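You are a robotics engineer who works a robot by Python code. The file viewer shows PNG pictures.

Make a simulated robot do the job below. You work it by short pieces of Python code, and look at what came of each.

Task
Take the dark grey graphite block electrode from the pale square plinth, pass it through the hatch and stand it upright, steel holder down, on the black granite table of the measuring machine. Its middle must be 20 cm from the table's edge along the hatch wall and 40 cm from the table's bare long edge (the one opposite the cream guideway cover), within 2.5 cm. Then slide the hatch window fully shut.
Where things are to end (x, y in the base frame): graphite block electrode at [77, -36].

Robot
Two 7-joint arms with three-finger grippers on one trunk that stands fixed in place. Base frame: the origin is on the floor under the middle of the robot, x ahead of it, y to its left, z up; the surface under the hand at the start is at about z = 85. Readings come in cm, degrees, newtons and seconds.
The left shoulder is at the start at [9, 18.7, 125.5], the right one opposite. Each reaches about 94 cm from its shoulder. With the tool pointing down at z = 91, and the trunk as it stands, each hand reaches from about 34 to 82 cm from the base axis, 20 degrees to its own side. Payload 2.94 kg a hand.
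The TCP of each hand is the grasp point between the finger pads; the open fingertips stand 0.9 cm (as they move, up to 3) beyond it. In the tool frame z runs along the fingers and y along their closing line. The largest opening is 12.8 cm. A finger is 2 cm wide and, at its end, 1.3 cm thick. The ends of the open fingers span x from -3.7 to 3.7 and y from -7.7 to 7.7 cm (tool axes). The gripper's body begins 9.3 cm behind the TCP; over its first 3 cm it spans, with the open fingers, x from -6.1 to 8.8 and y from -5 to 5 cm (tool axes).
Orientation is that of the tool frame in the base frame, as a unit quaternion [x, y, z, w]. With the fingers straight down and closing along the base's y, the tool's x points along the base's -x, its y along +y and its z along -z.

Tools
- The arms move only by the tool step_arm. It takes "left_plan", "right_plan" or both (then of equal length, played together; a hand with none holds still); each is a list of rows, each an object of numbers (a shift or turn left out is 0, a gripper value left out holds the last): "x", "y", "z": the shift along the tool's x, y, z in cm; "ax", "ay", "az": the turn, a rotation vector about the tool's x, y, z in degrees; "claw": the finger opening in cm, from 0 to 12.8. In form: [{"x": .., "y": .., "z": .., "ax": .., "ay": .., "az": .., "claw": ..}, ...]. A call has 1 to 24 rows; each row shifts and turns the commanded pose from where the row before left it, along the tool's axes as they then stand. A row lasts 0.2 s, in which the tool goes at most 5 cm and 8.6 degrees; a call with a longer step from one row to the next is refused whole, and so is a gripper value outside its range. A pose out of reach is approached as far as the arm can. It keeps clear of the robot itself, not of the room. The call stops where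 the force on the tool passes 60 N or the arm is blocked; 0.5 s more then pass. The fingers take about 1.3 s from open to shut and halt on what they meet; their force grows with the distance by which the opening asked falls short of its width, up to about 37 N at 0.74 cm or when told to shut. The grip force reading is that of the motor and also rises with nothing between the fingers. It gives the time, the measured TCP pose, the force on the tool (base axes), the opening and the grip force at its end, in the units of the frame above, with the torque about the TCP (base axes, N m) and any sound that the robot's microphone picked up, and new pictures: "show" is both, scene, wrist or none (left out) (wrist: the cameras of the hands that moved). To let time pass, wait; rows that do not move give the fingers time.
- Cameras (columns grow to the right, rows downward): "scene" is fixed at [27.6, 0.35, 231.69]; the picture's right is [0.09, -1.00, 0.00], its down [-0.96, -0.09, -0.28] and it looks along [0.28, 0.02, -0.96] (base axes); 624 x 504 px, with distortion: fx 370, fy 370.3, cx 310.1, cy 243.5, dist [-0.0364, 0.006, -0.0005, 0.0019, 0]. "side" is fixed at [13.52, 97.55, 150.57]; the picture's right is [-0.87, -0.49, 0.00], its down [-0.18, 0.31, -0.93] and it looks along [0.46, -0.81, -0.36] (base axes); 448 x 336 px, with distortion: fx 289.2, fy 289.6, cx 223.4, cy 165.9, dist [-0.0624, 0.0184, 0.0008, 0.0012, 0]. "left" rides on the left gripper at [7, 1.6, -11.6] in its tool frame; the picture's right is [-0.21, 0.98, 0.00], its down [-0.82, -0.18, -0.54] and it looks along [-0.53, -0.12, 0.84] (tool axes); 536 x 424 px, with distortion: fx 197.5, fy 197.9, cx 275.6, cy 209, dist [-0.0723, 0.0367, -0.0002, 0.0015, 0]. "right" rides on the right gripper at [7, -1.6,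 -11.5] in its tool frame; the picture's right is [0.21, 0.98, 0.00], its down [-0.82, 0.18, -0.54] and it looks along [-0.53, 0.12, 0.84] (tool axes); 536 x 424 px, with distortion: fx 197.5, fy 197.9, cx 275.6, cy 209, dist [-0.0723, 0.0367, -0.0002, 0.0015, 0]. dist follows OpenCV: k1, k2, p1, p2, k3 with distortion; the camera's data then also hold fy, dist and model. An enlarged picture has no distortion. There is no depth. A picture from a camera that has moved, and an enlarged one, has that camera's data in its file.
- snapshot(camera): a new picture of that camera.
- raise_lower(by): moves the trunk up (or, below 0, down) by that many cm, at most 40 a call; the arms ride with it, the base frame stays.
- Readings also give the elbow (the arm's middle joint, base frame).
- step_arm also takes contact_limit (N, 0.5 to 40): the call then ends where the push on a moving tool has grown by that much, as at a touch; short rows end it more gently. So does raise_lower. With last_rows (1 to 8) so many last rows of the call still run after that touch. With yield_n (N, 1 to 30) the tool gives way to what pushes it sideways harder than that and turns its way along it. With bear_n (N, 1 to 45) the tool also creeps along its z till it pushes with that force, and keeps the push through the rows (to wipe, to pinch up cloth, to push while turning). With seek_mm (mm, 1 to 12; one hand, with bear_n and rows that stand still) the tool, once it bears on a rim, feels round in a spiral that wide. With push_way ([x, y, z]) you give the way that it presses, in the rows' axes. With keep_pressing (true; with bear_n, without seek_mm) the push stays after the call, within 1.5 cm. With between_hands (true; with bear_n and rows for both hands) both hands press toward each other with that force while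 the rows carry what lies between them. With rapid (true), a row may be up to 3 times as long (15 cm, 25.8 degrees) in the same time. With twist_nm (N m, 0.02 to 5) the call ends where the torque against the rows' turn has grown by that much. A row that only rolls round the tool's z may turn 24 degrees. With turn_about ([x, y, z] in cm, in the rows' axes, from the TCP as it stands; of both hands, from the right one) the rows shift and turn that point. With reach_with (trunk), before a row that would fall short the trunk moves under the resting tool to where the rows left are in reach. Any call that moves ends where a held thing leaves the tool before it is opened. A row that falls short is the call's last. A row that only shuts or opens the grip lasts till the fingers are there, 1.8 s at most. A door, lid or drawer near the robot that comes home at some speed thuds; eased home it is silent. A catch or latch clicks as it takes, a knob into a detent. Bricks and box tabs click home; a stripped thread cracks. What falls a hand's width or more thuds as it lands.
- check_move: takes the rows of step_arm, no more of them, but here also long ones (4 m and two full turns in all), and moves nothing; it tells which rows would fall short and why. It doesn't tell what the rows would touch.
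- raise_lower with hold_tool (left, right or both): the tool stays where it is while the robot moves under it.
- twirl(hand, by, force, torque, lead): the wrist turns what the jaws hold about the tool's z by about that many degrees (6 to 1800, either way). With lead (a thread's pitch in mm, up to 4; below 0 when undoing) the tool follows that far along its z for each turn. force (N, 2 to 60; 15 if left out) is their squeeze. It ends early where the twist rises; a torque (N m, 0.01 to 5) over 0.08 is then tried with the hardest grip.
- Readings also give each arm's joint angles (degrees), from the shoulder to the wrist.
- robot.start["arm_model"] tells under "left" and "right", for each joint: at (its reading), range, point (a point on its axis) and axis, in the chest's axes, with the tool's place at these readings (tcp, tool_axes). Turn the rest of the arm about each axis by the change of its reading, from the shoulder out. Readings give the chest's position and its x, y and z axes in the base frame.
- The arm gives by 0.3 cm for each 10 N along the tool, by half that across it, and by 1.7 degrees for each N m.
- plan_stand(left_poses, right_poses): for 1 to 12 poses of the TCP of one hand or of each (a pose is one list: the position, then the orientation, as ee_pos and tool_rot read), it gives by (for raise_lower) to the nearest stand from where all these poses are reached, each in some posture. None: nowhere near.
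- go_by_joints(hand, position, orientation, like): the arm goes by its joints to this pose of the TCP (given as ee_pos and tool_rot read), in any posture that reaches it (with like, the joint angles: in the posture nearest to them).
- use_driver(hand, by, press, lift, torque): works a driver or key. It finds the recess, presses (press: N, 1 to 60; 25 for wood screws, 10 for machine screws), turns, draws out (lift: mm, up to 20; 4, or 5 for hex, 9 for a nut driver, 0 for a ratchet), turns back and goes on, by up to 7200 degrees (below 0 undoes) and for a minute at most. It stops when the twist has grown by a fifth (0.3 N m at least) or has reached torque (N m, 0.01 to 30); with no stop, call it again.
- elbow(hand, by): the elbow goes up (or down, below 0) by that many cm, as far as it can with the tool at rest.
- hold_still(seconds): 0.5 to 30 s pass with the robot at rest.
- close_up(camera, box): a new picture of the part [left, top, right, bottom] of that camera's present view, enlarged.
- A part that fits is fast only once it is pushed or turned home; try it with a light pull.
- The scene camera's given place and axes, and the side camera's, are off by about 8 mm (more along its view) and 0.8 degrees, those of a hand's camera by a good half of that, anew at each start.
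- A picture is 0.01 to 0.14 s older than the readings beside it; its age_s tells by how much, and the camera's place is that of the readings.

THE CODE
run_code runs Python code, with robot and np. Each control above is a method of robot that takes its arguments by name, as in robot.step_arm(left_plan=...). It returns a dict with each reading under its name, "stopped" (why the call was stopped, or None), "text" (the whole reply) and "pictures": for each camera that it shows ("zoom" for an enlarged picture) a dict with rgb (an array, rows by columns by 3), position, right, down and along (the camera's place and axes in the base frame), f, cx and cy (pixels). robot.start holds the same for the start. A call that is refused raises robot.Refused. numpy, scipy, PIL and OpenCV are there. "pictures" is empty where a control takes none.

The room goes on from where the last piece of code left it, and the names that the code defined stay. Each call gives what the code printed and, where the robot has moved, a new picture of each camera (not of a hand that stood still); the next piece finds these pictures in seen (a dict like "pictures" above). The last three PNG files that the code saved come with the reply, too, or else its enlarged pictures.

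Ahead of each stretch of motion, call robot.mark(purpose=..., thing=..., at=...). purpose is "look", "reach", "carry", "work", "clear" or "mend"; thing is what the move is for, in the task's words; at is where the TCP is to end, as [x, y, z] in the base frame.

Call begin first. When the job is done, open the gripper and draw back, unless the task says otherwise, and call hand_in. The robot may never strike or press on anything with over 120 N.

Request:
begin()

```text
The code runs in /workdir/runs/start0.
t: 0.0
left_ee_pos: [55.01, 11.85, 139.9]
left_tool_rot: [0.0, 1.0, 0.001, 0.0]
left_contact_force: [0.7, -0.8, -0.1]
left_ft_torque: [0.03, -0.01, 0.0]
left_width: 12.79
left_finger_force: 0.1
left_joint angles: [152.5, 60.8, -85.7, 72.2, -57.3, 115.2, -129.9]
left_elbow: [34.1, 33.25, 147.95]
right_ee_pos: [49.03, -28.02, 137.73]
right_tool_rot: [0.0, 1.0, 0.0, 0.0]
right_contact_force: [0.1, -0.6, 0.0]
right_ft_torque: [-0.02, 0.03, -0.01]
right_width: 12.82
right_finger_force: 0.1
right_joint angles: [156.2, 0.6, 91.6, 88.5, 56.2, 115.2, 114.0]
right_elbow: [34.35, -1.88, 145.66]
trunk travel left (down, up): [-44.0, 10.7]
chest position: [4.54, -0.06, 123.25]
chest axes: [[0.9038, -0.0002, -0.4279], [0.0002, 1.0, 0.0], [0.4279, -0.0001, 0.9038]]
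at 0 s; pictures: scene, right, left, side
```

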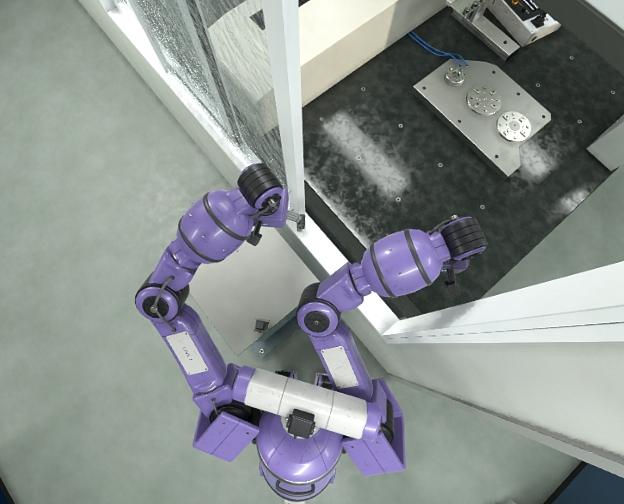

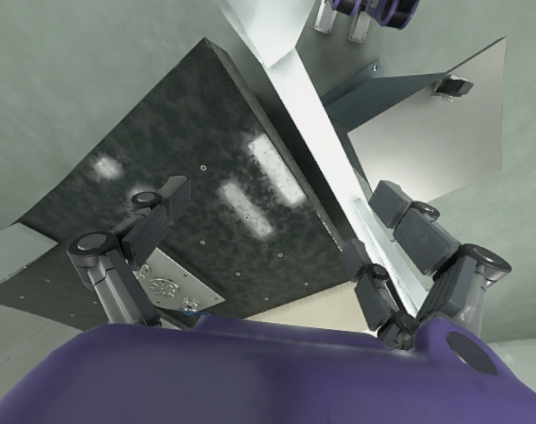

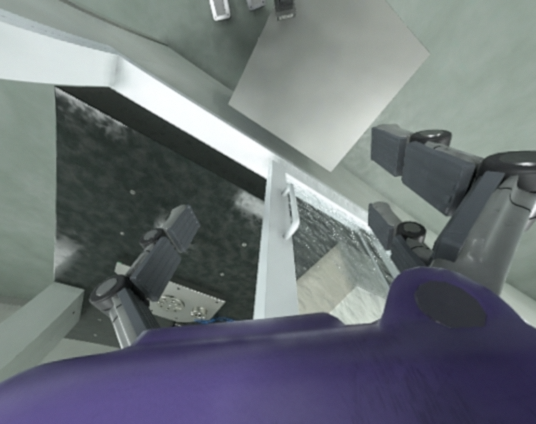

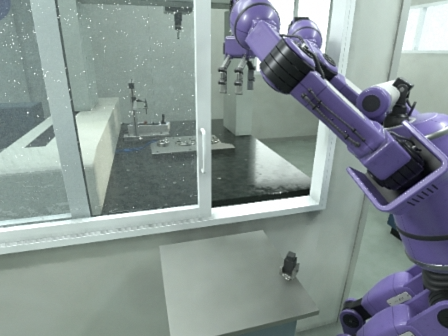

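```python
import numpy as np, cv2
from PIL import Image
print(robot.start.keys())
for k,v in robot.start.items():
    if k not in ('pictures','text'): print(k, v)
for k,p in robot.start['pictures'].items():
    print(k, {a:(b if a!='rgb' else b.shape) for a,b in p.items()})
def save(p,name,s=1):
    im=Image.fromarray(p['rgb'])
    if s!=1: im=im.resize((int(im.width*s),int(im.height*s)),Image.LANCZOS)
    im.save(name)
S0=robot.start['pictures']
save(S0['scene'],'scene.png',2)
save(S0['side'],'side.png',3)
save(S0['right'],'right.png',2)
```

```text
dict_keys(['stopped', 'text', 't', 'left_ee_pos', 'left_tool_rot', 'left_contact_force', 'left_ft_torque', 'left_width', 'left_finger_force', 'left_joint angles', 'left_elbow', 'right_ee_pos', 'right_tool_rot', 'right_contact_force', 'right_ft_torque', 'right_width', 'right_finger_force', 'right_joint angles', 'right_elbow', 'trunk travel left (down, up)', 'chest position', 'chest axes', 'pictures', 'arm_model'])
stopped None
t 0.0
left_ee_pos [55.01, 11.85, 139.9]
left_tool_rot [0.0, 1.0, 0.001, 0.0]
left_contact_force [0.7, -0.8, -0.1]
left_ft_torque [0.03, -0.01, 0.0]
left_width 12.79
left_finger_force 0.1
left_joint angles [152.5, 60.8, -85.7, 72.2, -57.3, 115.2, -129.9]
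left_elbow [34.1, 33.25, 147.95]
right_ee_pos [49.03, -28.02, 137.73]
right_tool_rot [0.0, 1.0, 0.0, 0.0]
right_contact_force [0.1, -0.6, 0.0]
right_ft_torque [-0.02, 0.03, -0.01]
right_width 12.82
right_finger_force 0.1
right_joint angles [156.2, 0.6, 91.6, 88.5, 56.2, 115.2, 114.0]
right_elbow [34.35, -1.88, 145.66]
trunk travel left (down, up) [-44.0, 10.7]
chest position [4.54, -0.06, 123.25]
chest axes [[0.9038, -0.0002, -0.4279], [0.0002, 1.0, 0.0], [0.4279, -0.0001, 0.9038]]
arm_model {'left': {'at': [152.46, 60.84, -85.74, 72.24, -57.33, 115.16, -129.9], 'range': [[-66.0, 170.0], [-23.0, 147.0], [-147.0, 147.0], [2.0, 144.0], [-164.0, 164.0], [-115.0, 115.0], [-172.0, 172.0]], 'point': [[2.0, 12.56, 0.0], [3.0, 18.65, 3.89], [6.65, 23.79, 12.81], [15.97, 33.01, 34.88], [20.41, 27.78, 43.73], [28.23, 11.91, 58.19], [30.59, 11.91, 53.21]], 'axis': [[0.0, -0.9553, -0.2955], [-0.8867, -0.1367, 0.4418], [-0.3346, -0.4699, -0.8169], [0.9079, 0.0716, -0.413], [-0.3425, 0.6946, -0.6326], [0.6934, 0.6413, 0.3286], [-0.4281, -0.0001, 0.9037]], 'slides': [False, False, False, False, False, False, False], 'tcp': [38.42, 11.91, 36.68], 'tool_axes': [[-0.9037, 0.0002, -0.4281], [0.0001, 1.0, 0.0002], [0.4281, 0.0001, -0.9037]]}, 'right': {'at': [156.21, 0.56, 91.58, 88.51, 56.17, 115.16, 114.02], 'range': [[-66.0, 170.0], [-23.0, 147.0], [-147.0, 147.0], [2.0, 144.0], [-164.0, 164.0], [-115.0, 115.0], [-172.0, 172.0]], 'point': [[2.0, -12.56, 0.0], [2.87, -18.64, 3.94], [7.09, -12.83, 12.17], [17.38, -1.89, 32.99], [20.2, -9.05, 41.13], [23.64, -27.94, 53.51], [25.99, -27.94, 48.54]], 'axis': [[0.0, -0.9553, 0.2955], [0.915, -0.1192, -0.3854], [0.3865, 0.5324, 0.7531], [0.9115, -0.096, -0.3999], [0.1506, -0.8269, 0.5418], [0.8254, 0.4068, 0.3915], [0.4285, 0.0002, -0.9036]], 'slides':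 [False, False, False, False, False, False, False], 'tcp': [33.83, -27.94, 32.0], 'tool_axes': [[-0.9036, 0.0003, -0.4285], [0.0001, 1.0, 0.0003], [0.4285, 0.0002, -0.9036]]}}
scene {'position': array([ 27.6 ,   0.35, 231.69]), 'right': array([ 0.0895, -0.996 ,  0.    ]), 'down': array([-0.9571, -0.0861, -0.2767]), 'along': array([ 0.2756,  0.0248, -0.961 ]), 'f': 370.0, 'cx': 310.1, 'cy': 243.5, 'fy': 370.3, 'dist': array([-0.0364,  0.006 , -0.0005,  0.0019,  0.    ]), 'model': 'radial', 'age_s': 0.089, 'rgb': (504, 624, 3)}
right {'position': array([ 41.88, -29.63, 149.19]), 'right': array([-0.2144,  0.9767,  0.001 ]), 'down': array([0.8212, 0.1797, 0.5415]), 'along': array([ 0.5287,  0.1169, -0.8407]), 'f': 197.5, 'cx': 275.6, 'cy': 209.0, 'fy': 197.9, 'dist': array([-0.0723,  0.0367, -0.0002,  0.0015,  0.    ]), 'model': 'radial', 'age_s': 0.103, 'rgb': (424, 536, 3)}
left {'position': array([ 48.12,  13.32, 151.59]), 'right': array([0.2139, 0.9768, 0.001 ]), 'down': array([ 0.8214, -0.1804,  0.5411]), 'along': array([ 0.5288, -0.1149, -0.841 ]), 'f': 197.5, 'cx': 275.6, 'cy': 209.0, 'fy': 197.9, 'dist': array([-0.0723,  0.0367, -0.0002,  0.0015,  0.    ]), 'model': 'radial', 'age_s': 0.083, 'rgb': (424, 536, 3)}
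side {'position': array([ 13.52,  97.55, 150.57]), 'right': array([-0.8714, -0.4905,  0.    ]), 'down': array([-0.1765,  0.3136, -0.933 ]), 'along': array([ 0.4576, -0.8131, -0.3599]), 'f': 289.2, 'cx': 223.4, 'cy': 165.9, 'fy': 289.6, 'dist': array([-0.0624,  0.0184,  0.0008,  0.0012,  0.    ]), 'model': 'radial', 'age_s': 0.089, 'rgb': (336, 448, 3)}
at 0 s; pictures: scene.png, side.png, right.png
```

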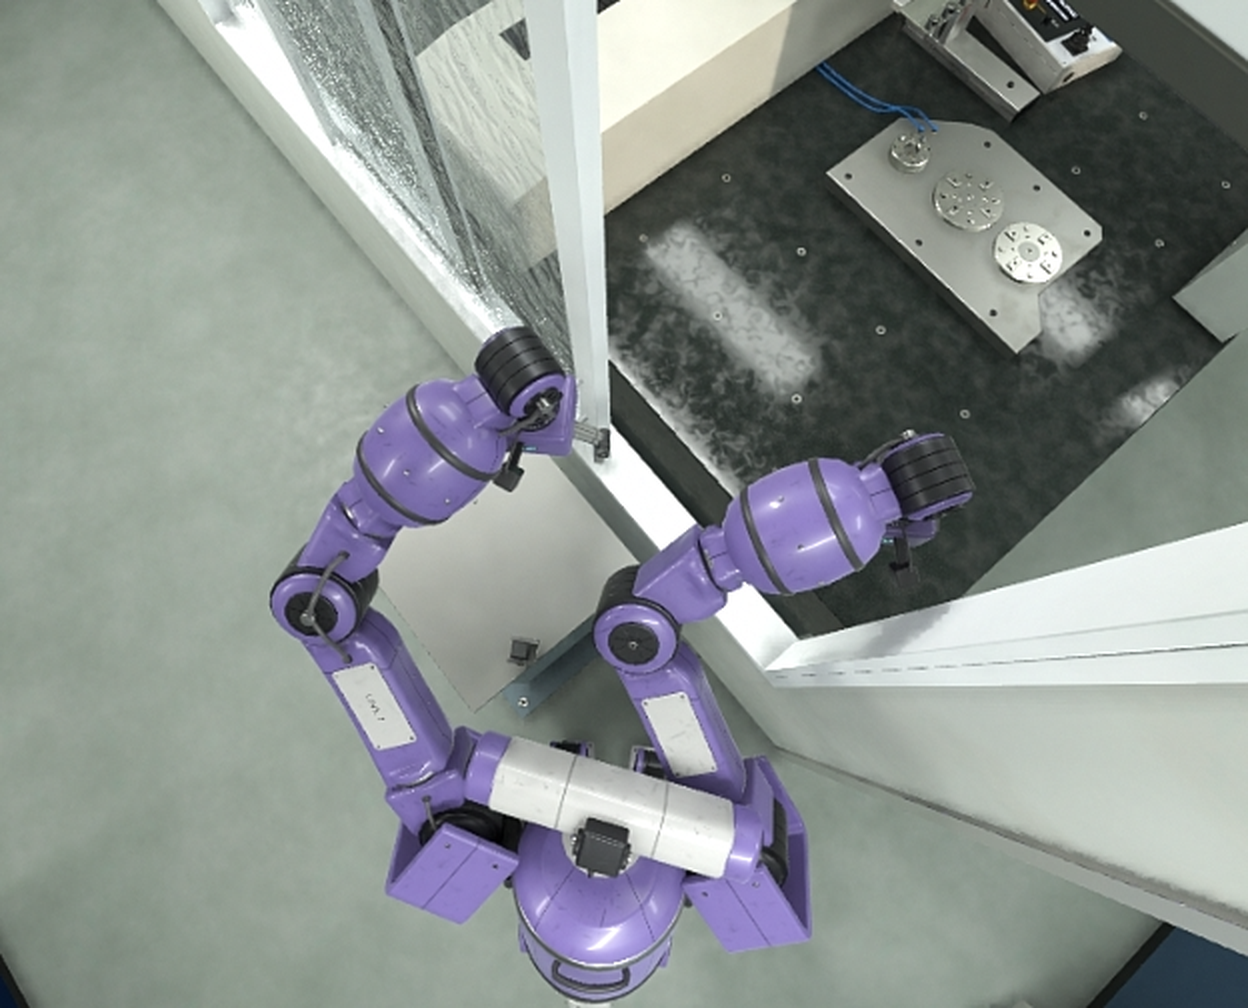

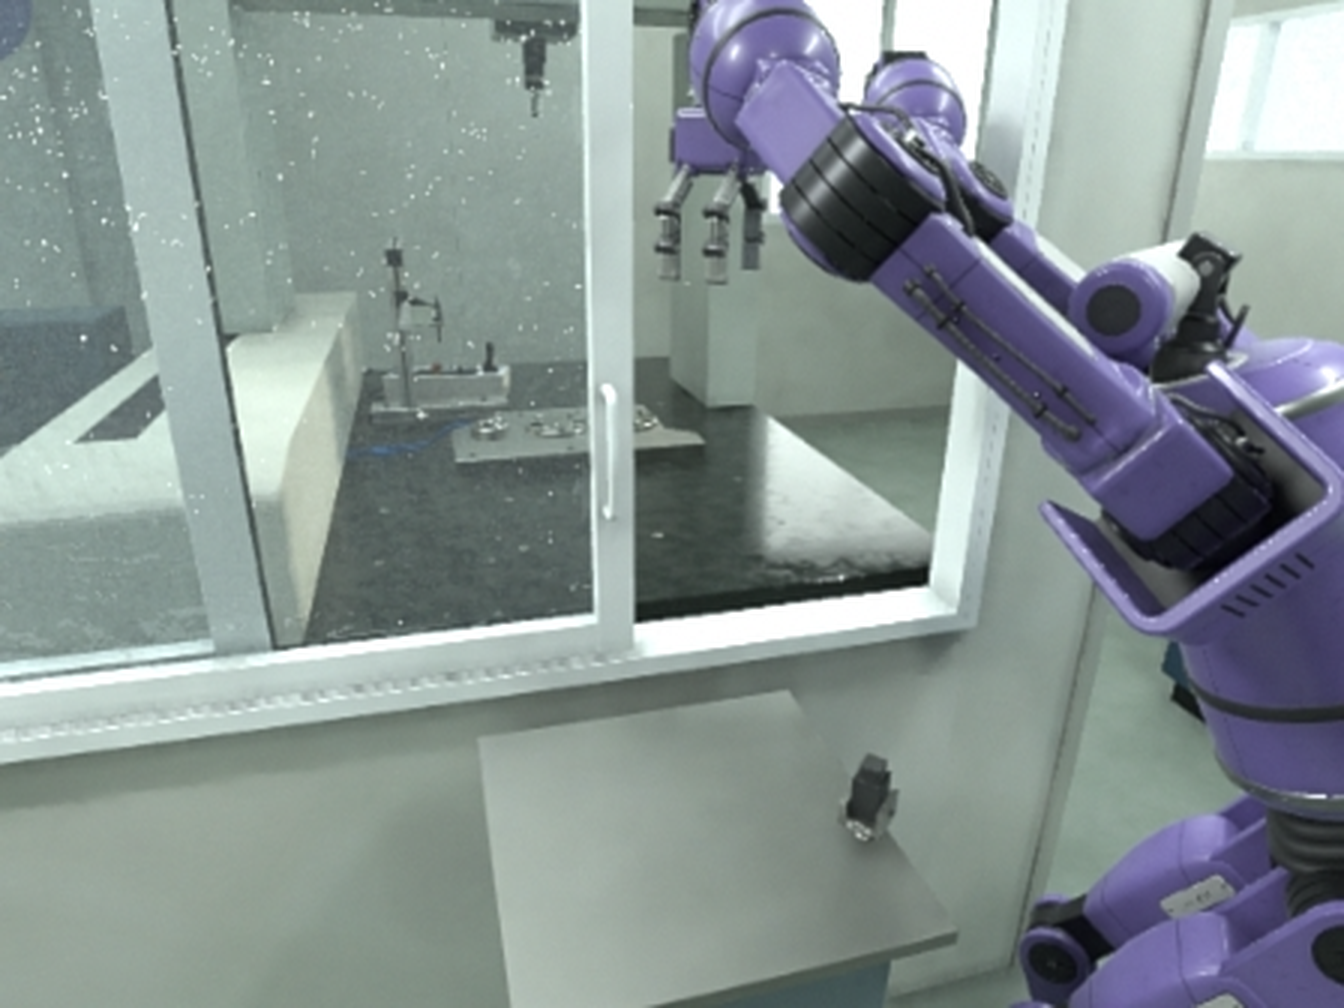

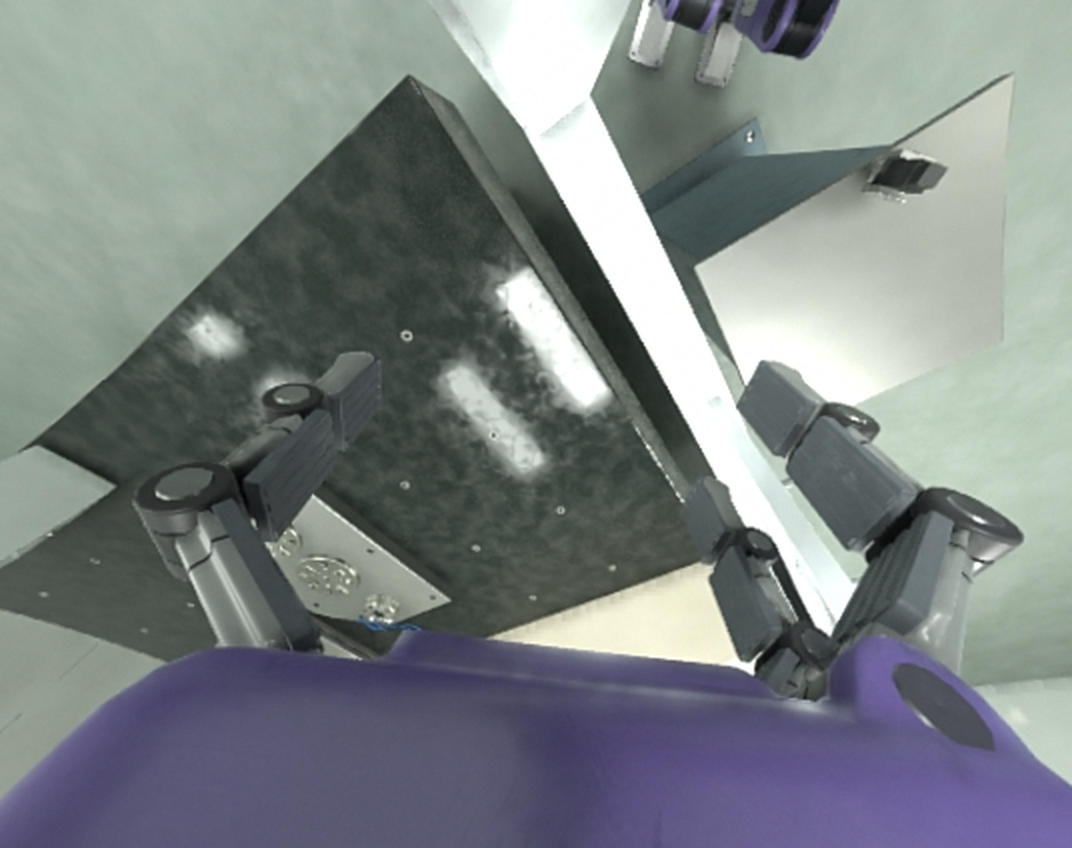

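```python
Z={}
def zoom(name,cam,box):
    r=robot.close_up(camera=cam,box=box)
    p=r['pictures']['zoom']; Z[name]=p
    print(name,{a:(b if a!='rgb' else b.shape) for a,b in p.items()})
    save(p,name+'.png'); return p
zoom('e_scene','scene',[235,300,290,355])
zoom('e_side','side',[265,240,315,290])
zoom('e_right','right',[420,60,480,120])
```

```text
e_scene {'position': array([ 27.6 ,   0.35, 231.69]), 'right': array([ 0.0895, -0.996 ,  0.    ]), 'down': array([-0.9571, -0.0861, -0.2767]), 'along': array([ 0.2756,  0.0248, -0.961 ]), 'f': 3352.7, 'cx': 745.7, 'cy': -512.5, 'age_s': 0.089, 'rgb': (503, 624, 3)}
e_side {'position': array([ 13.52,  97.55, 150.57]), 'right': array([-0.8714, -0.4905,  0.    ]), 'down': array([-0.1765,  0.3136, -0.933 ]), 'along': array([ 0.4576, -0.8131, -0.3599]), 'f': 1870.7, 'cx': -211.7, 'cy': -480.7, 'age_s': 0.089, 'rgb': (333, 448, 3)}
e_right {'position': array([ 41.88, -29.63, 149.19]), 'right': array([-0.2144,  0.9767,  0.001 ]), 'down': array([0.8212, 0.1797, 0.5415]), 'along': array([ 0.5287,  0.1169, -0.8407]), 'f': 1334.5, 'cx': -943.7, 'cy': 1037.7, 'age_s': 0.103, 'rgb': (421, 536, 3)}
at 0 s; pictures: e_scene.png, e_side.png, e_right.png
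```

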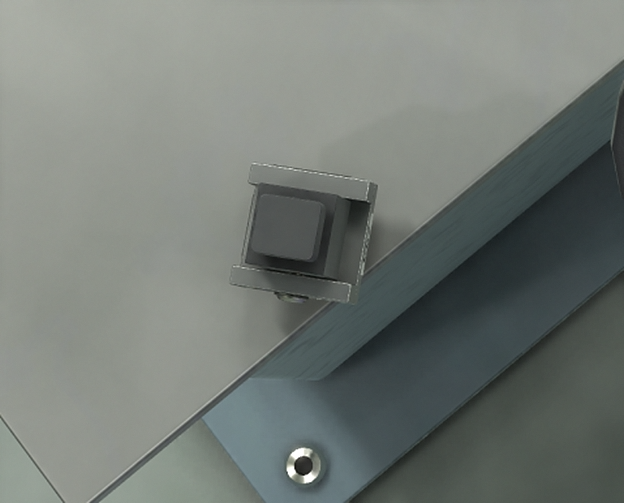

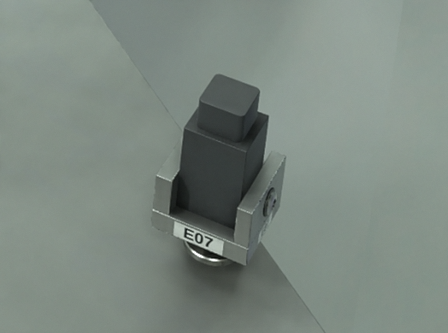

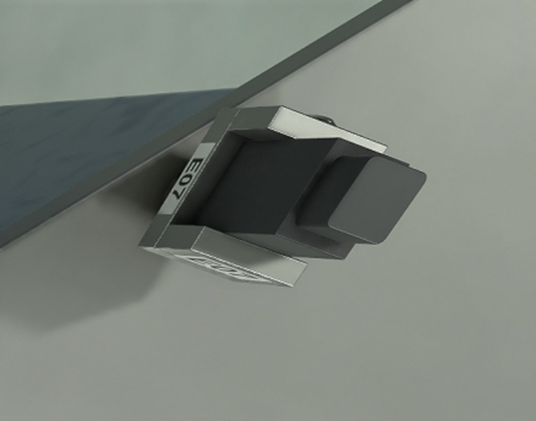

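```python
def ray(p,u,v):
    fx=p['f']; fy=p.get('fy',fx)
    if 'dist' in p and p['dist'] is not None:
        K=np.array([[fx,0,p['cx']],[0,fy,p['cy']],[0,0,1]])
        xy=cv2.undistortPointsIter(np.array([[[u,v]]],float),K,np.array(p['dist'],float),None,None,(cv2.TERM_CRITERIA_COUNT|cv2.TERM_CRITERIA_EPS,100,1e-9))[0,0]
    else: xy=[(u-p['cx'])/fx,(v-p['cy'])/fy]
    d=xy[0]*np.array(p['right'])+xy[1]*np.array(p['down'])+np.array(p['along'])
    return np.array(p['position'],float), d/np.linalg.norm(d)
def tri(*obs):
    A=np.zeros((3,3)); b=np.zeros(3); rs=[]
    for p,u,v in obs:
        o,d=ray(p,u,v); M=np.eye(3)-np.outer(d,d); A+=M; b+=M@o; rs.append((o,M))
    X=np.linalg.solve(A,b)
    return X.round(2),[round(float(np.linalg.norm(M@(X-o))),2) for o,M in rs]
def onz(p,u,v,z):
    o,d=ray(p,u,v); return (o+d*(z-o[2])/d[2]).round(2)
def proj(p,X):
    X=np.array(X,float)-p['position']
    x,y,z=X@p['right'],X@p['down'],X@p['along']; x/=z;y/=z
    if 'dist' in p:
        k1,k2,p1,p2,k3=p['dist']; r2=x*x+y*y; f=1+k1*r2+k2*r2**2+k3*r2**3
        x,y=x*f+2*p1*x*y+p2*(r2+2*x*x), y*f+p1*(r2+2*y*y)+2*p2*x*y
    return np.array([p['f']*x+p['cx'],p.get('fy',p['f'])*y+p['cy']])
print('top', tri((Z['e_scene'],286,228),(Z['e_side'],229.5,95),(Z['e_right'],377,199)))
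print('top', tri((Z['e_scene'],286,228),(Z['e_side'],229.5,95)))
print('top', tri((Z['e_scene'],286,228),(Z['e_right'],377,199)))
zoom('e_left','left',[260,0,310,40])
zoom('h_side','side',[170,115,240,185])
zoom('h_left','left',[245,160,335,250])
```

```text
top (array([32.9 , 19.58, 89.9 ]), [1.96, 0.84, 1.13])
top (array([33.42, 19.82, 90.05]), [1.4, 1.4])
top (array([33.32, 19.58, 90.07]), [1.55, 1.55])
e_left {'position': array([ 48.12,  13.32, 151.59]), 'right': array([0.2139, 0.9768, 0.001 ]), 'down': array([ 0.8214, -0.1804,  0.5411]), 'along': array([ 0.5288, -0.1149, -0.841 ]), 'f': 2012.2, 'cx': 172.0, 'cy': 2198.7, 'age_s': 0.083, 'rgb': (421, 536, 3)}
h_side {'position': array([ 13.52,  97.55, 150.57]), 'right': array([-0.8714, -0.4905,  0.    ]), 'down': array([-0.1765,  0.3136, -0.933 ]), 'along': array([ 0.4576, -0.8131, -0.3599]), 'f': 1369.9, 'cx': 311.6, 'cy': 242.0, 'age_s': 0.089, 'rgb': (333, 448, 3)}
h_left {'position': array([ 48.12,  13.32, 151.59]), 'right': array([0.2139, 0.9768, 0.001 ]), 'down': array([ 0.8214, -0.1804,  0.5411]), 'along': array([ 0.5288, -0.1149, -0.841 ]), 'f': 918.0, 'cx': 200.2, 'cy': 229.5, 'age_s': 0.083, 'rgb': (421, 536, 3)}
at 0 s; pictures: e_left.png, h_side.png, h_left.png
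```

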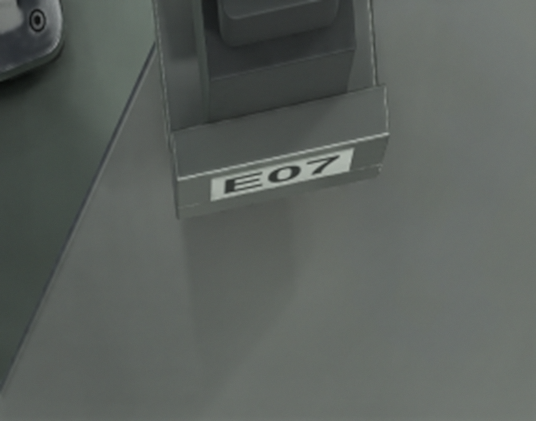

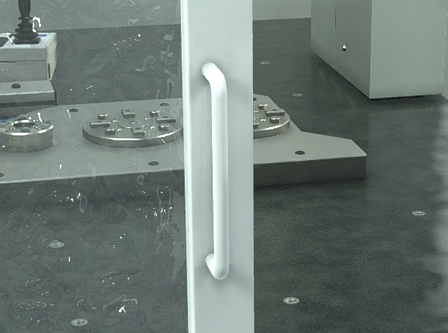

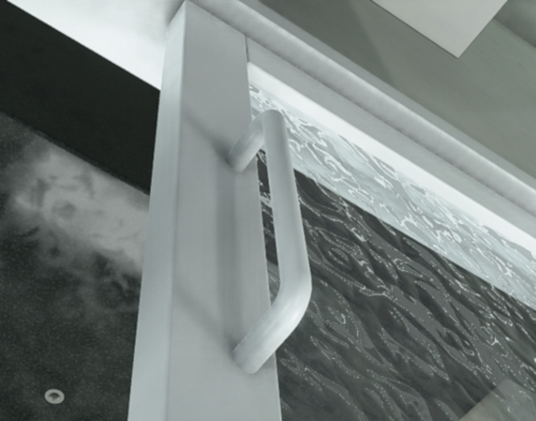

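```python
from PIL import ImageDraw
def zq(cam,box):
    return robot.close_up(camera=cam,box=[int(b) for b in box])['pictures']['zoom']
def sheet(name,items,cols=3,half=20):
    # items: (key,cam,u,v)
    tiles=[]
    for it in items:
        key,cam,u,v=it[:4]; h=it[4] if len(it)>4 else half
        H,W=S0[cam]['rgb'].shape[:2]
        hw=h*W/H
        l=min(max(0,u-hw),W-2*hw); t=min(max(0,v-h),H-2*h)
        p=zq(cam,[l,t,l+2*hw,t+2*h]); Z[key]=p
        im=Image.fromarray(p['rgb']); s=400/im.width
        im=im.resize((400,int(round(im.height*s))),Image.LANCZOS)
        q=dict(p); q['f']=p['f']*s; q['cx']=(p['cx']+.5)*s-.5; q['cy']=(p['cy']+.5)*s-.5; q['rgb']=np.array(im)
        tiles.append((key,q,im))
    rows=(len(tiles)+cols-1)//cols
    out=Image.new('RGB',(400*cols,330*rows))
    for i,(key,q,im) in enumerate(tiles):
        ox,oy=400*(i%cols),330*(i//cols)
        out.paste(im,(ox,oy)); q['cx']+=ox; q['cy']+=oy; Z[key]=q
        ImageDraw.Draw(out).text((ox+4,oy+4),key,fill=(255,0,0))
    out.save(name+'.png')
sheet('sh_scene',[('sc1','scene',238,352),('sc2','scene',398,199),('sc3','scene',482,207),('sc4','scene',440,165),('sc5','scene',400,126),('sc6','scene',385,335),('sc7','scene',509,174),('sc8','scene',415,86),('sc9','scene',303,218)])
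sheet('sh_right',[('r1','right',505,38),('r2','right',246,217),('r3','right',203,168),('r4','right',202,242),('r5','right',238,274),('r6','right',280,60),('r7','right',348,133),('r8','right',224,300),('r9','right',206,40),('r10','right',501,170),('r11','right',280,255),('r12','right',358,202)],half=16)
save(S0['left'],'left.png',2)
```

```text
at 0 s; pictures: sh_scene.png, sh_right.png, left.png
```

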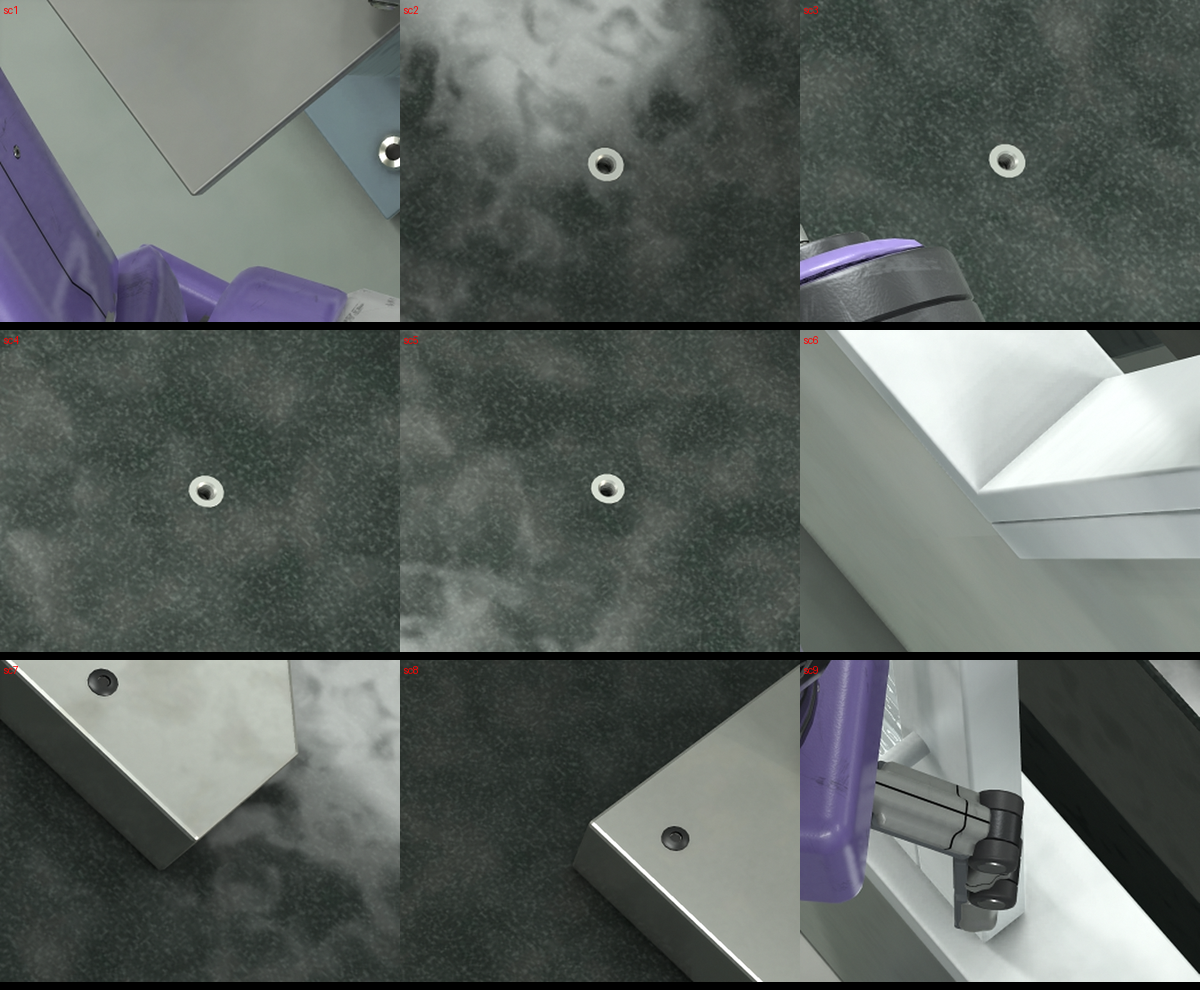

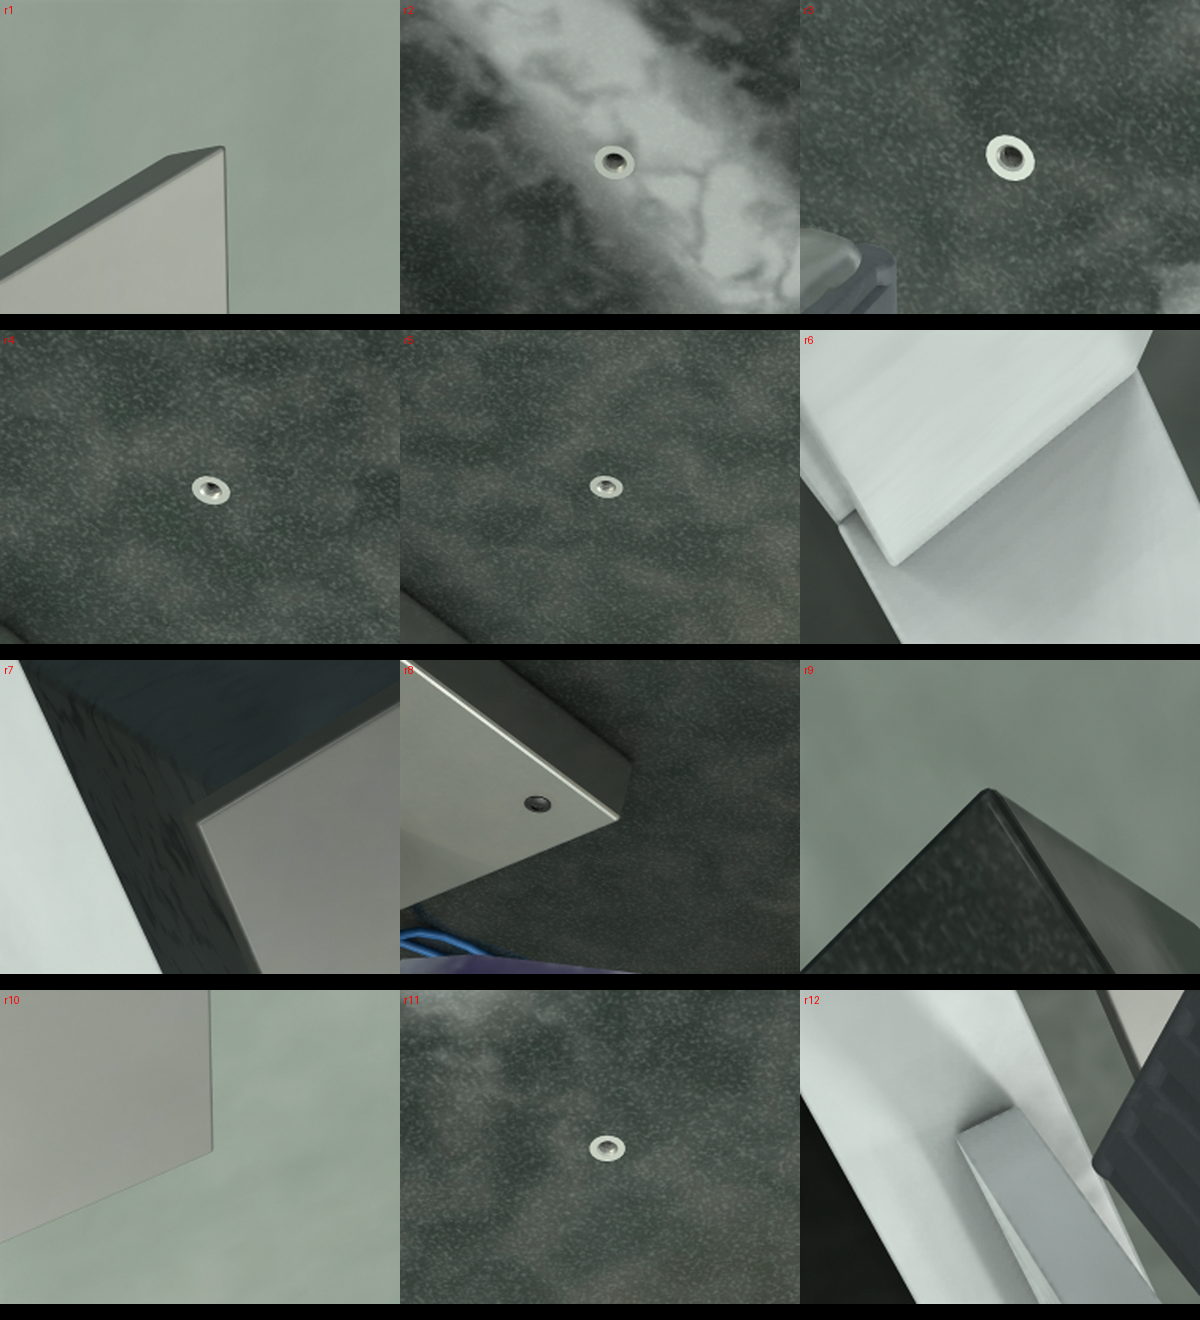

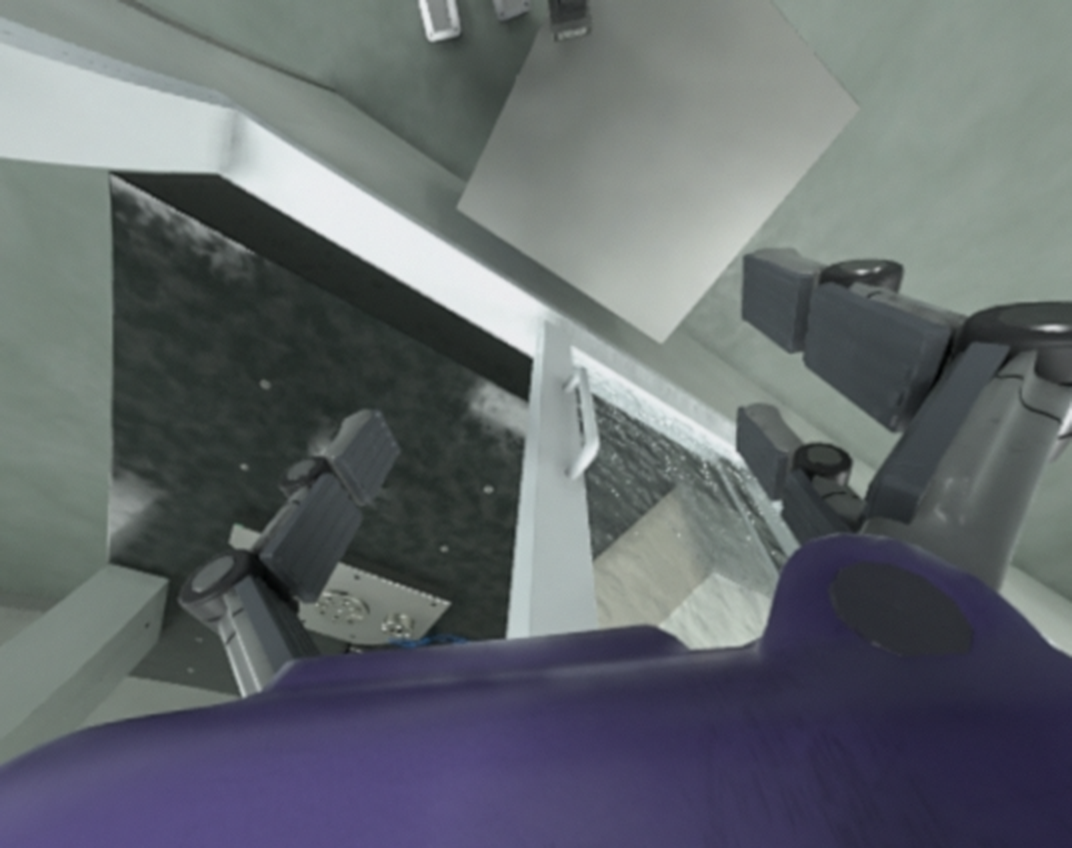

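```python
sheet('sh_left',[('l1','left',429,54),('l2','left',229,104),('l3','left',331,171),('l4','left',116,62),('l5','left',132,192),('l6','left',122,233),('l7','left',244,245),('l8','left',224,301),('l9','left',274,160),('l10','left',222,274),('l11','left',58,88),('l12','left',117,264)],half=16)
sheet('sh_side',[('s1','side',318,311),('s2','side',263,231),('s3','side',160,246),('s4','side',318,203),('s5','side',208,215),('s6','side',152,153),('s7','side',219,178),('s8','side',233,148),('s9','side',235,85,22)],half=14)
sheet('sh_scene2',[('sc10','scene',358,158),('sc11','scene',363,89),('sc12','scene',322,119),('sc13','scene',316,322),('sc14','scene',155,305),('sc15','scene',272,203)])
```

```text
at 0 s; pictures: sh_left.png, sh_side.png, sh_scene2.png
```

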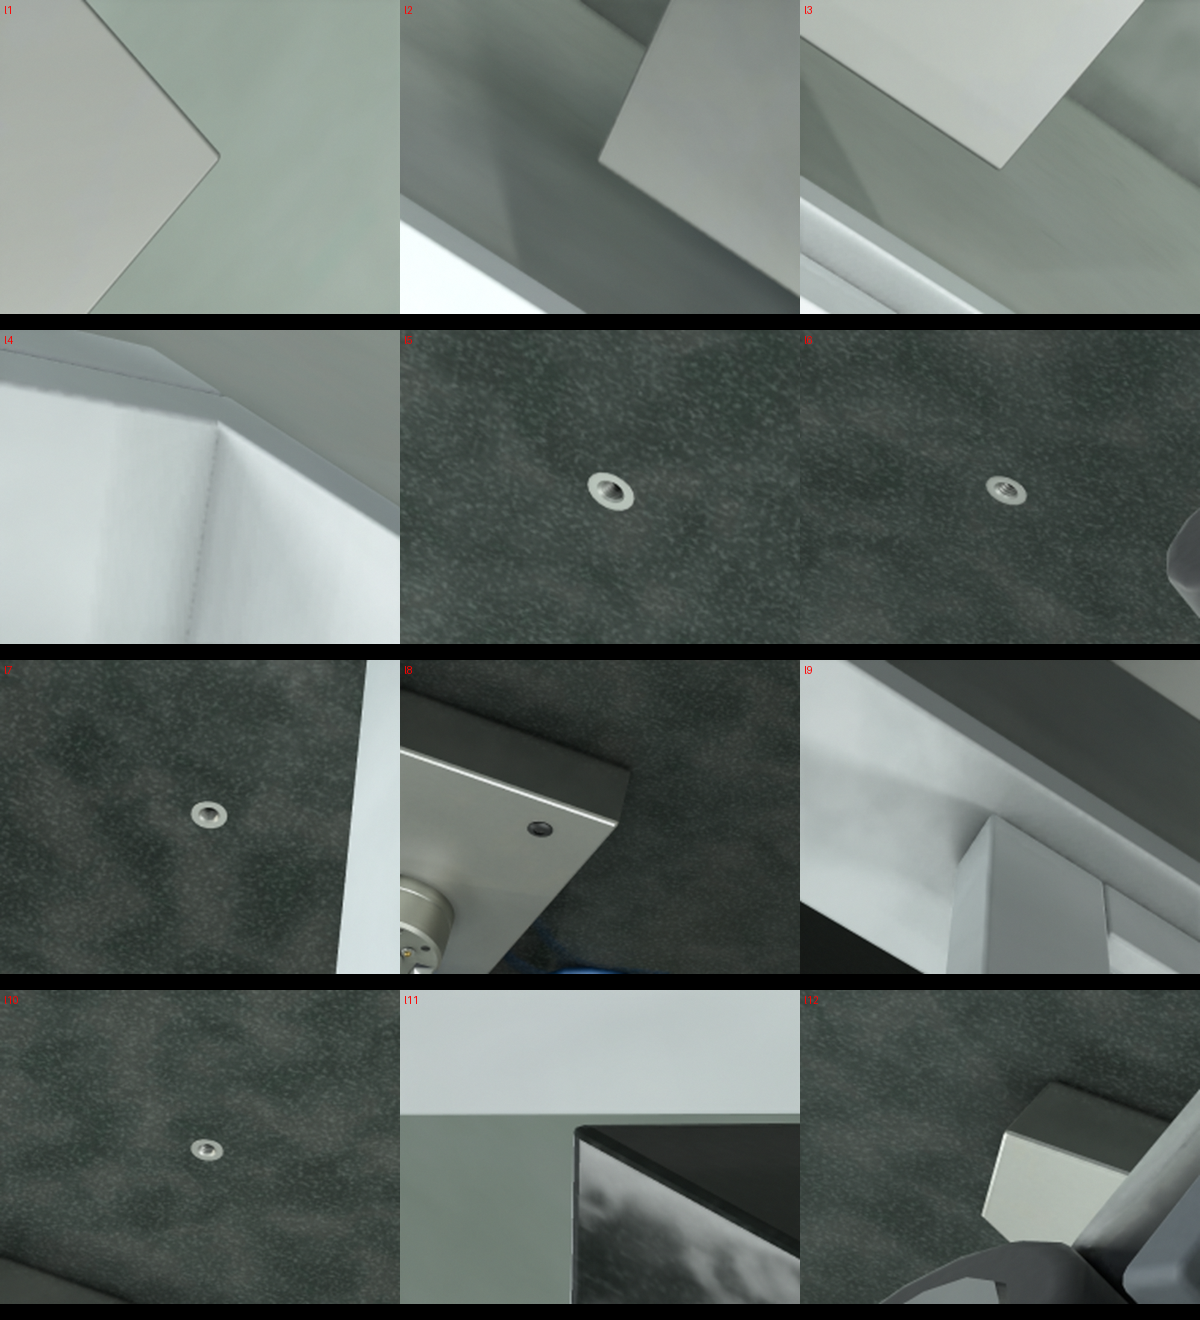

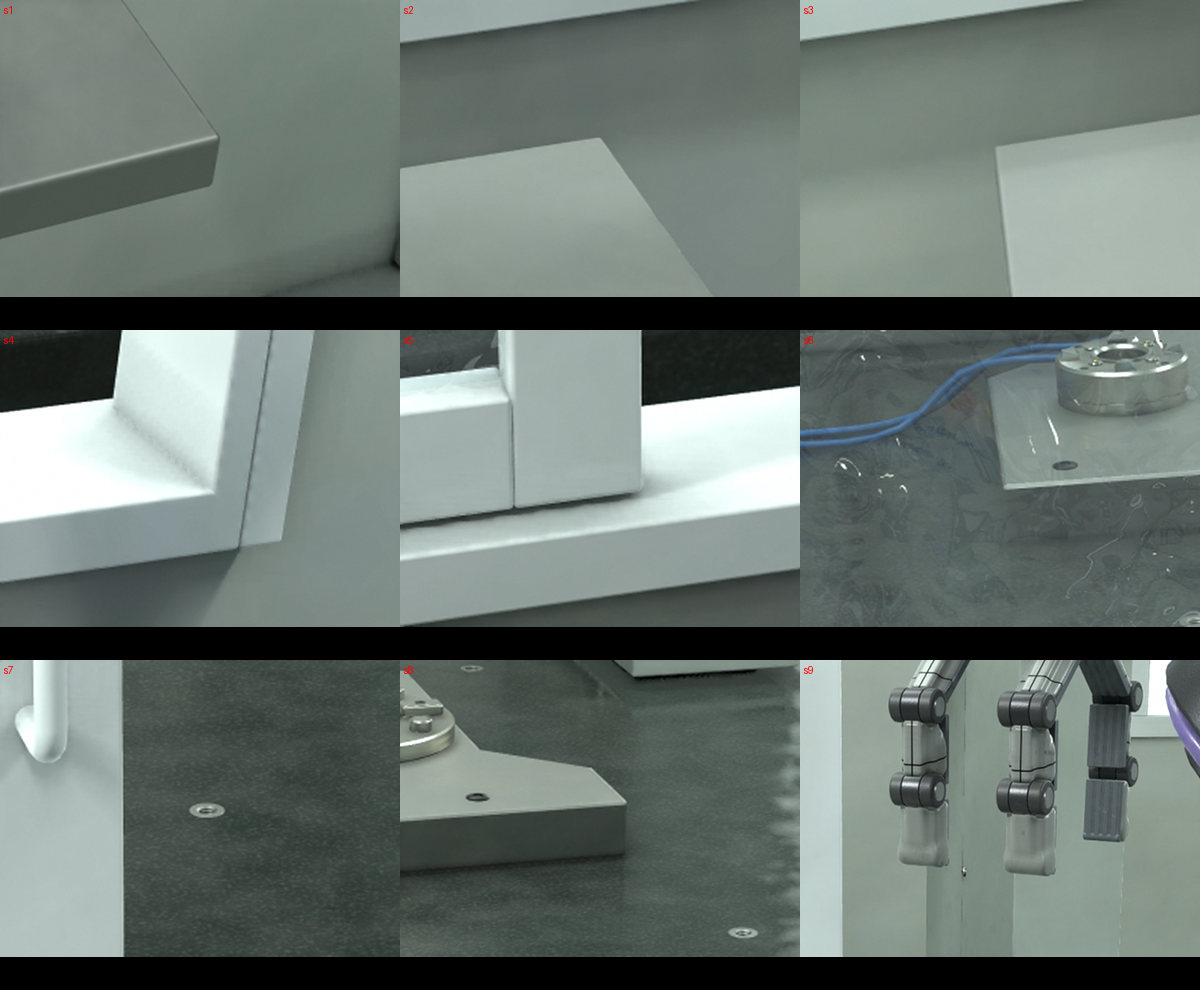

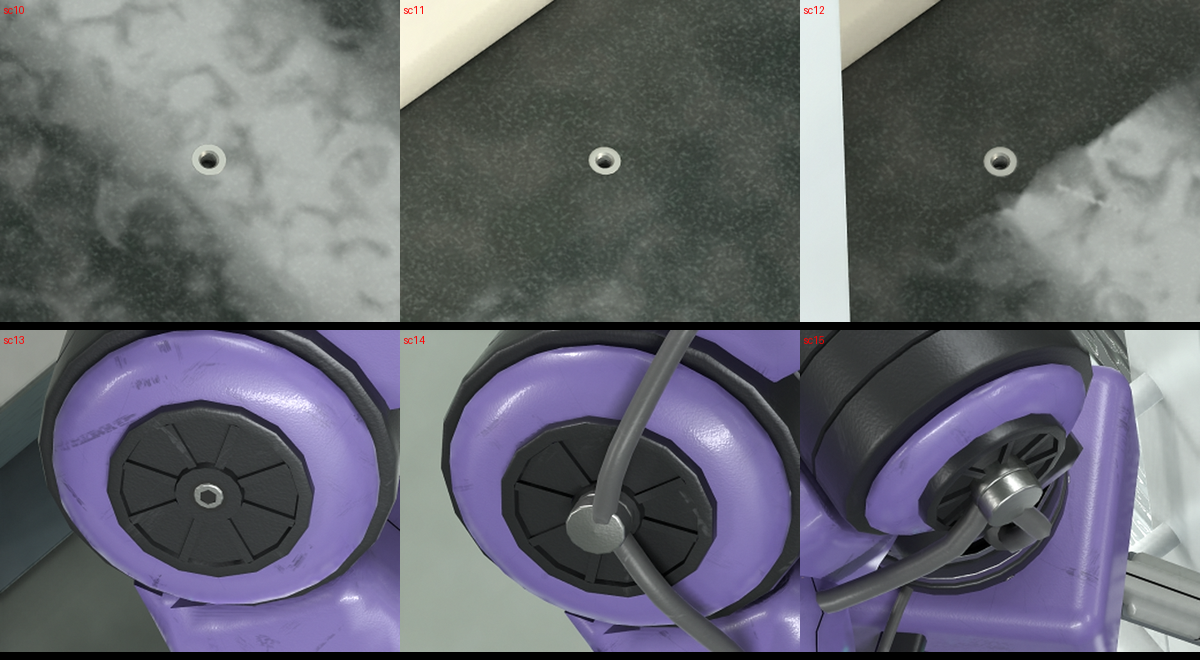

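```python
from scipy.optimize import least_squares
from scipy.spatial.transform import Rotation as Rot
def camof(k):
    if k.startswith('sc') or k.endswith('_scene'): return 'scene'
    if k.endswith('_side') or k[0]=='s': return 'side'
    if k.endswith('_right') or k[0]=='r': return 'right'
    return 'left'
OBS={
'P1':[('sc1',195,194),('r1',224,147),('s1',219,137)],
'P2':[('r7',198,823),('l2',598,160),('s2',600,138)],
'P3':[('l3',1001,168),('s3',996,147)],
'P4':[('l1',220,157),('r10',213,1151)],
'H1':[('sc2',606,165),('r2',614,162),('s7',207,810)],
'H2':[('sc3',1007,161),('r4',211,490),('l6',1006,490),('s8',743,933)],
'H3':[('sc4',206,491),('r5',606,487)],
'H4':[('sc5',608,488),('l10',207,1150)],
'H5':[('sc10',209,160),('r11',607,1148),('l7',209,815)],
'H6':[('r3',1010,158),('l5',611,491)],
'C1':[('sc8',592,822),('r8',619,819),('l8',617,825),('s6',1003,487)],
'B1':[('sc8',675,838),('r8',537,804),('l8',540,829),('s6',1065,465)],
'C2':[('sc7',197,839),('l12',1005,1133),('s8',626,804)],
'W1':[('sc6',978,492),('r6',1137,368),('l4',219,423),('s4',215,492)],
'T1':[('r9',989,790),('l11',578,1130)],
'SA':[('l9',993,815),('s5',640,491),('r12',1017,1106)],
'ET':[('e_scene',286,228),('e_side',229.5,95),('e_right',377,199)],
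}
for k,o in OBS.items(): print(k,tri(*[(Z[a],u,v) for a,u,v in o]))
cams=['scene','side','left','right']
def corr(p,c):
    q=dict(p); R=Rot.from_rotvec(np.radians(c[3:])).as_matrix()
    B=np.array([p['right'],p['down'],p['along']]).T
    q['position']=np.array(p['position'])+B@c[:3]
    B2=B@R
    q['right'],q['down'],q['along']=B2.T
    return q
st=robot.start
CH=np.array(st['chest position']); CA=np.array(st['chest axes']).T
def jaxis(h,j):
    m=st['arm_model'][h]; return CH+CA@np.array(m['point'][j]), CA@np.array(m['axis'][j])
Lp=np.array(st['left_ee_pos'])
KN=[('s9',923,864,Lp+[2.7,7.05,-0.9]),('s9',1030,873,Lp+[-2.7,7.05,-0.9]),('s9',1106,839,Lp+[0,-7.05,-0.9])]
AX=[('sc13',208,496,jaxis('right',3)),('sc14',596,526,jaxis('left',3)),('sc15',1018,497,jaxis('left',5))]
names=list(OBS)
X0=np.array([tri(*[(Z[a],u,v) for a,u,v in OBS[k]])[0] for k in names])
def res(x):
    C={c:x[6*i:6*i+6] for i,c in enumerate(cams)}; X=x[24:].reshape(-1,3); r=[]
    for c in cams:
        s=[.6,.6,1.,.55,.55,.55] if c in('scene','side') else [.3,.3,.4,.3,.3,.3]
        r+=list(C[c]/s)
    for k,P in zip(names,X):
        for a,u,v in OBS[k]:
            p=corr(Z[a],C[camof(a)]); r+=list((proj(p,P)-[u,v])/(1.5 if k[0] in 'HB' else 2.5))
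    for a,u,v,P in KN:
        p=corr(Z[a],C[camof(a)]); r+=list((proj(p,P)-[u,v])/6)
    for a,u,v,(P,ax) in AX:
        o,d=ray(corr(Z[a],C[camof(a)]),u,v); n=np.cross(d,ax); n/=np.linalg.norm(n); r.append((P-o)@n/0.4)
    D=dict(zip(names,X))
    for grp in (['P1','P2','P3','P4'],['H1','H2','H3','H4','H5','H6']):
        z=np.array([D[g][2] for g in grp]); r+=list((z-z.mean())/0.05)
    return np.array(r)
sol=least_squares(res,np.r_[np.zeros(24),X0.ravel()])
CC={c:sol.x[6*i:6*i+6] for i,c in enumerate(cams)}
np.set_printoptions(precision=2,suppress=True)
print(CC, sol.cost, len(sol.fun))
def zc(a): return corr(Z[a],CC[camof(a)])
def T(*o): return tri(*[(zc(a),u,v) for a,u,v in o])
PT=dict(zip(names,sol.x[24:].reshape(-1,3)))
for k in names: print(k,PT[k],T(*OBS[k])[1])
```

```text
P1 (array([20.53, 28.4 , 80.35]), [2.02, 1.23, 0.82])
P2 (array([50.41, -2.82, 80.33]), [0.07, 0.31, 0.27])
P3 (array([81.25, 28.07, 80.62]), [0.36, 0.36])
P4 (array([50.17, 58.74, 80.82]), [0.1, 0.1])
H1 (array([ 90.04, -31.44,  85.39]), [2.15, 1.41, 1.02])
H2 (array([ 84.09, -51.35,  98.22]), [9.29, 10.13, 3.63, 6.94])
H3 (array([ 90.17, -34.42, 115.38]), [5.23, 5.23])
H4 (array([131.02, -34.1 ,  79.9 ]), [1.78, 1.78])
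H5 (array([109.18, -13.75,  83.34]), [2.3, 1.4, 1.75])
H6 (array([ 70.47, -48.31,  85.8 ]), [0.31, 0.31])
C1 (array([144.36, -36.25,  88.85]), [2.87, 1.76, 1.64, 1.01])
B1 (array([143.56, -41.07,  89.01]), [2.87, 1.68, 1.68, 1.05])
C2 (array([103.74, -78.01,  88.26]), [2.29, 1.76, 0.81])
W1 (array([ 33.33, -26.44,  86.61]), [2.06, 0.49, 0.98, 0.73])
T1 (array([ 35.21, -49.5 ,  84.94]), [0.38, 0.38])
SA (array([69.53,  7.84, 87.06]), [0.27, 0.31, 0.04])
ET (array([32.9 , 19.58, 89.9 ]), [1.96, 0.84, 1.13])
{'scene': array([-6.3 ,  2.11, 63.51, -0.62,  3.88, -1.49]), 'side': array([  1.09, -12.67,  57.79,   2.72,   5.28,  -7.62]), 'left': array([-4.23,  1.36,  7.39,  4.06,  1.08,  0.63]), 'right': array([16.33,  2.08, 12.06, -5.72,  6.64,  4.77])} 31512.09351827354 141
P1 [ 39.66  14.6  116.7 ] [0.66, 0.41, 0.39]
P2 [ 51.37   2.24 116.78] [0.26, 0.35, 0.25]
P3 [ 63.43  15.44 116.07] [0.4, 0.4]
P4 [ 51.4   28.2  117.68] [0.1, 0.1]
H1 [ 65.31  -8.04 119.02] [0.96, 1.04, 0.84]
H2 [ 63.36 -15.24 124.18] [1.66, 1.43, 0.22, 1.16]
H3 [ 69.57 -10.43 123.98] [0.34, 0.34]
H4 [ 76.7   -6.36 121.09] [0.11, 0.11]
H5 [ 71.93  -1.29 119.41] [0.98, 0.62, 0.38]
H6 [ 58.23 -14.77 119.12] [0.72, 0.72]
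C1 [ 86.56  -9.86 119.05] [0.91, 0.86, 0.06, 0.17]
B1 [ 86.23 -11.68 119.1 ] [0.95, 0.82, 0.1, 0.33]
C2 [ 69.3  -22.01 122.62] [0.39, 0.63, 0.27]
W1 [ 44.69  -7.05 120.04] [1.57, 1.31, 0.25, 0.74]
T1 [ 45.82 -14.56 120.77] [0.12, 0.12]
SA [ 59.34   6.86 118.61] [0.09, 0.07, 0.06]
ET [ 44.5   11.18 120.05] [0.25, 0.33, 0.53]
at 0 s; pictures: none, as the robot has not moved
```

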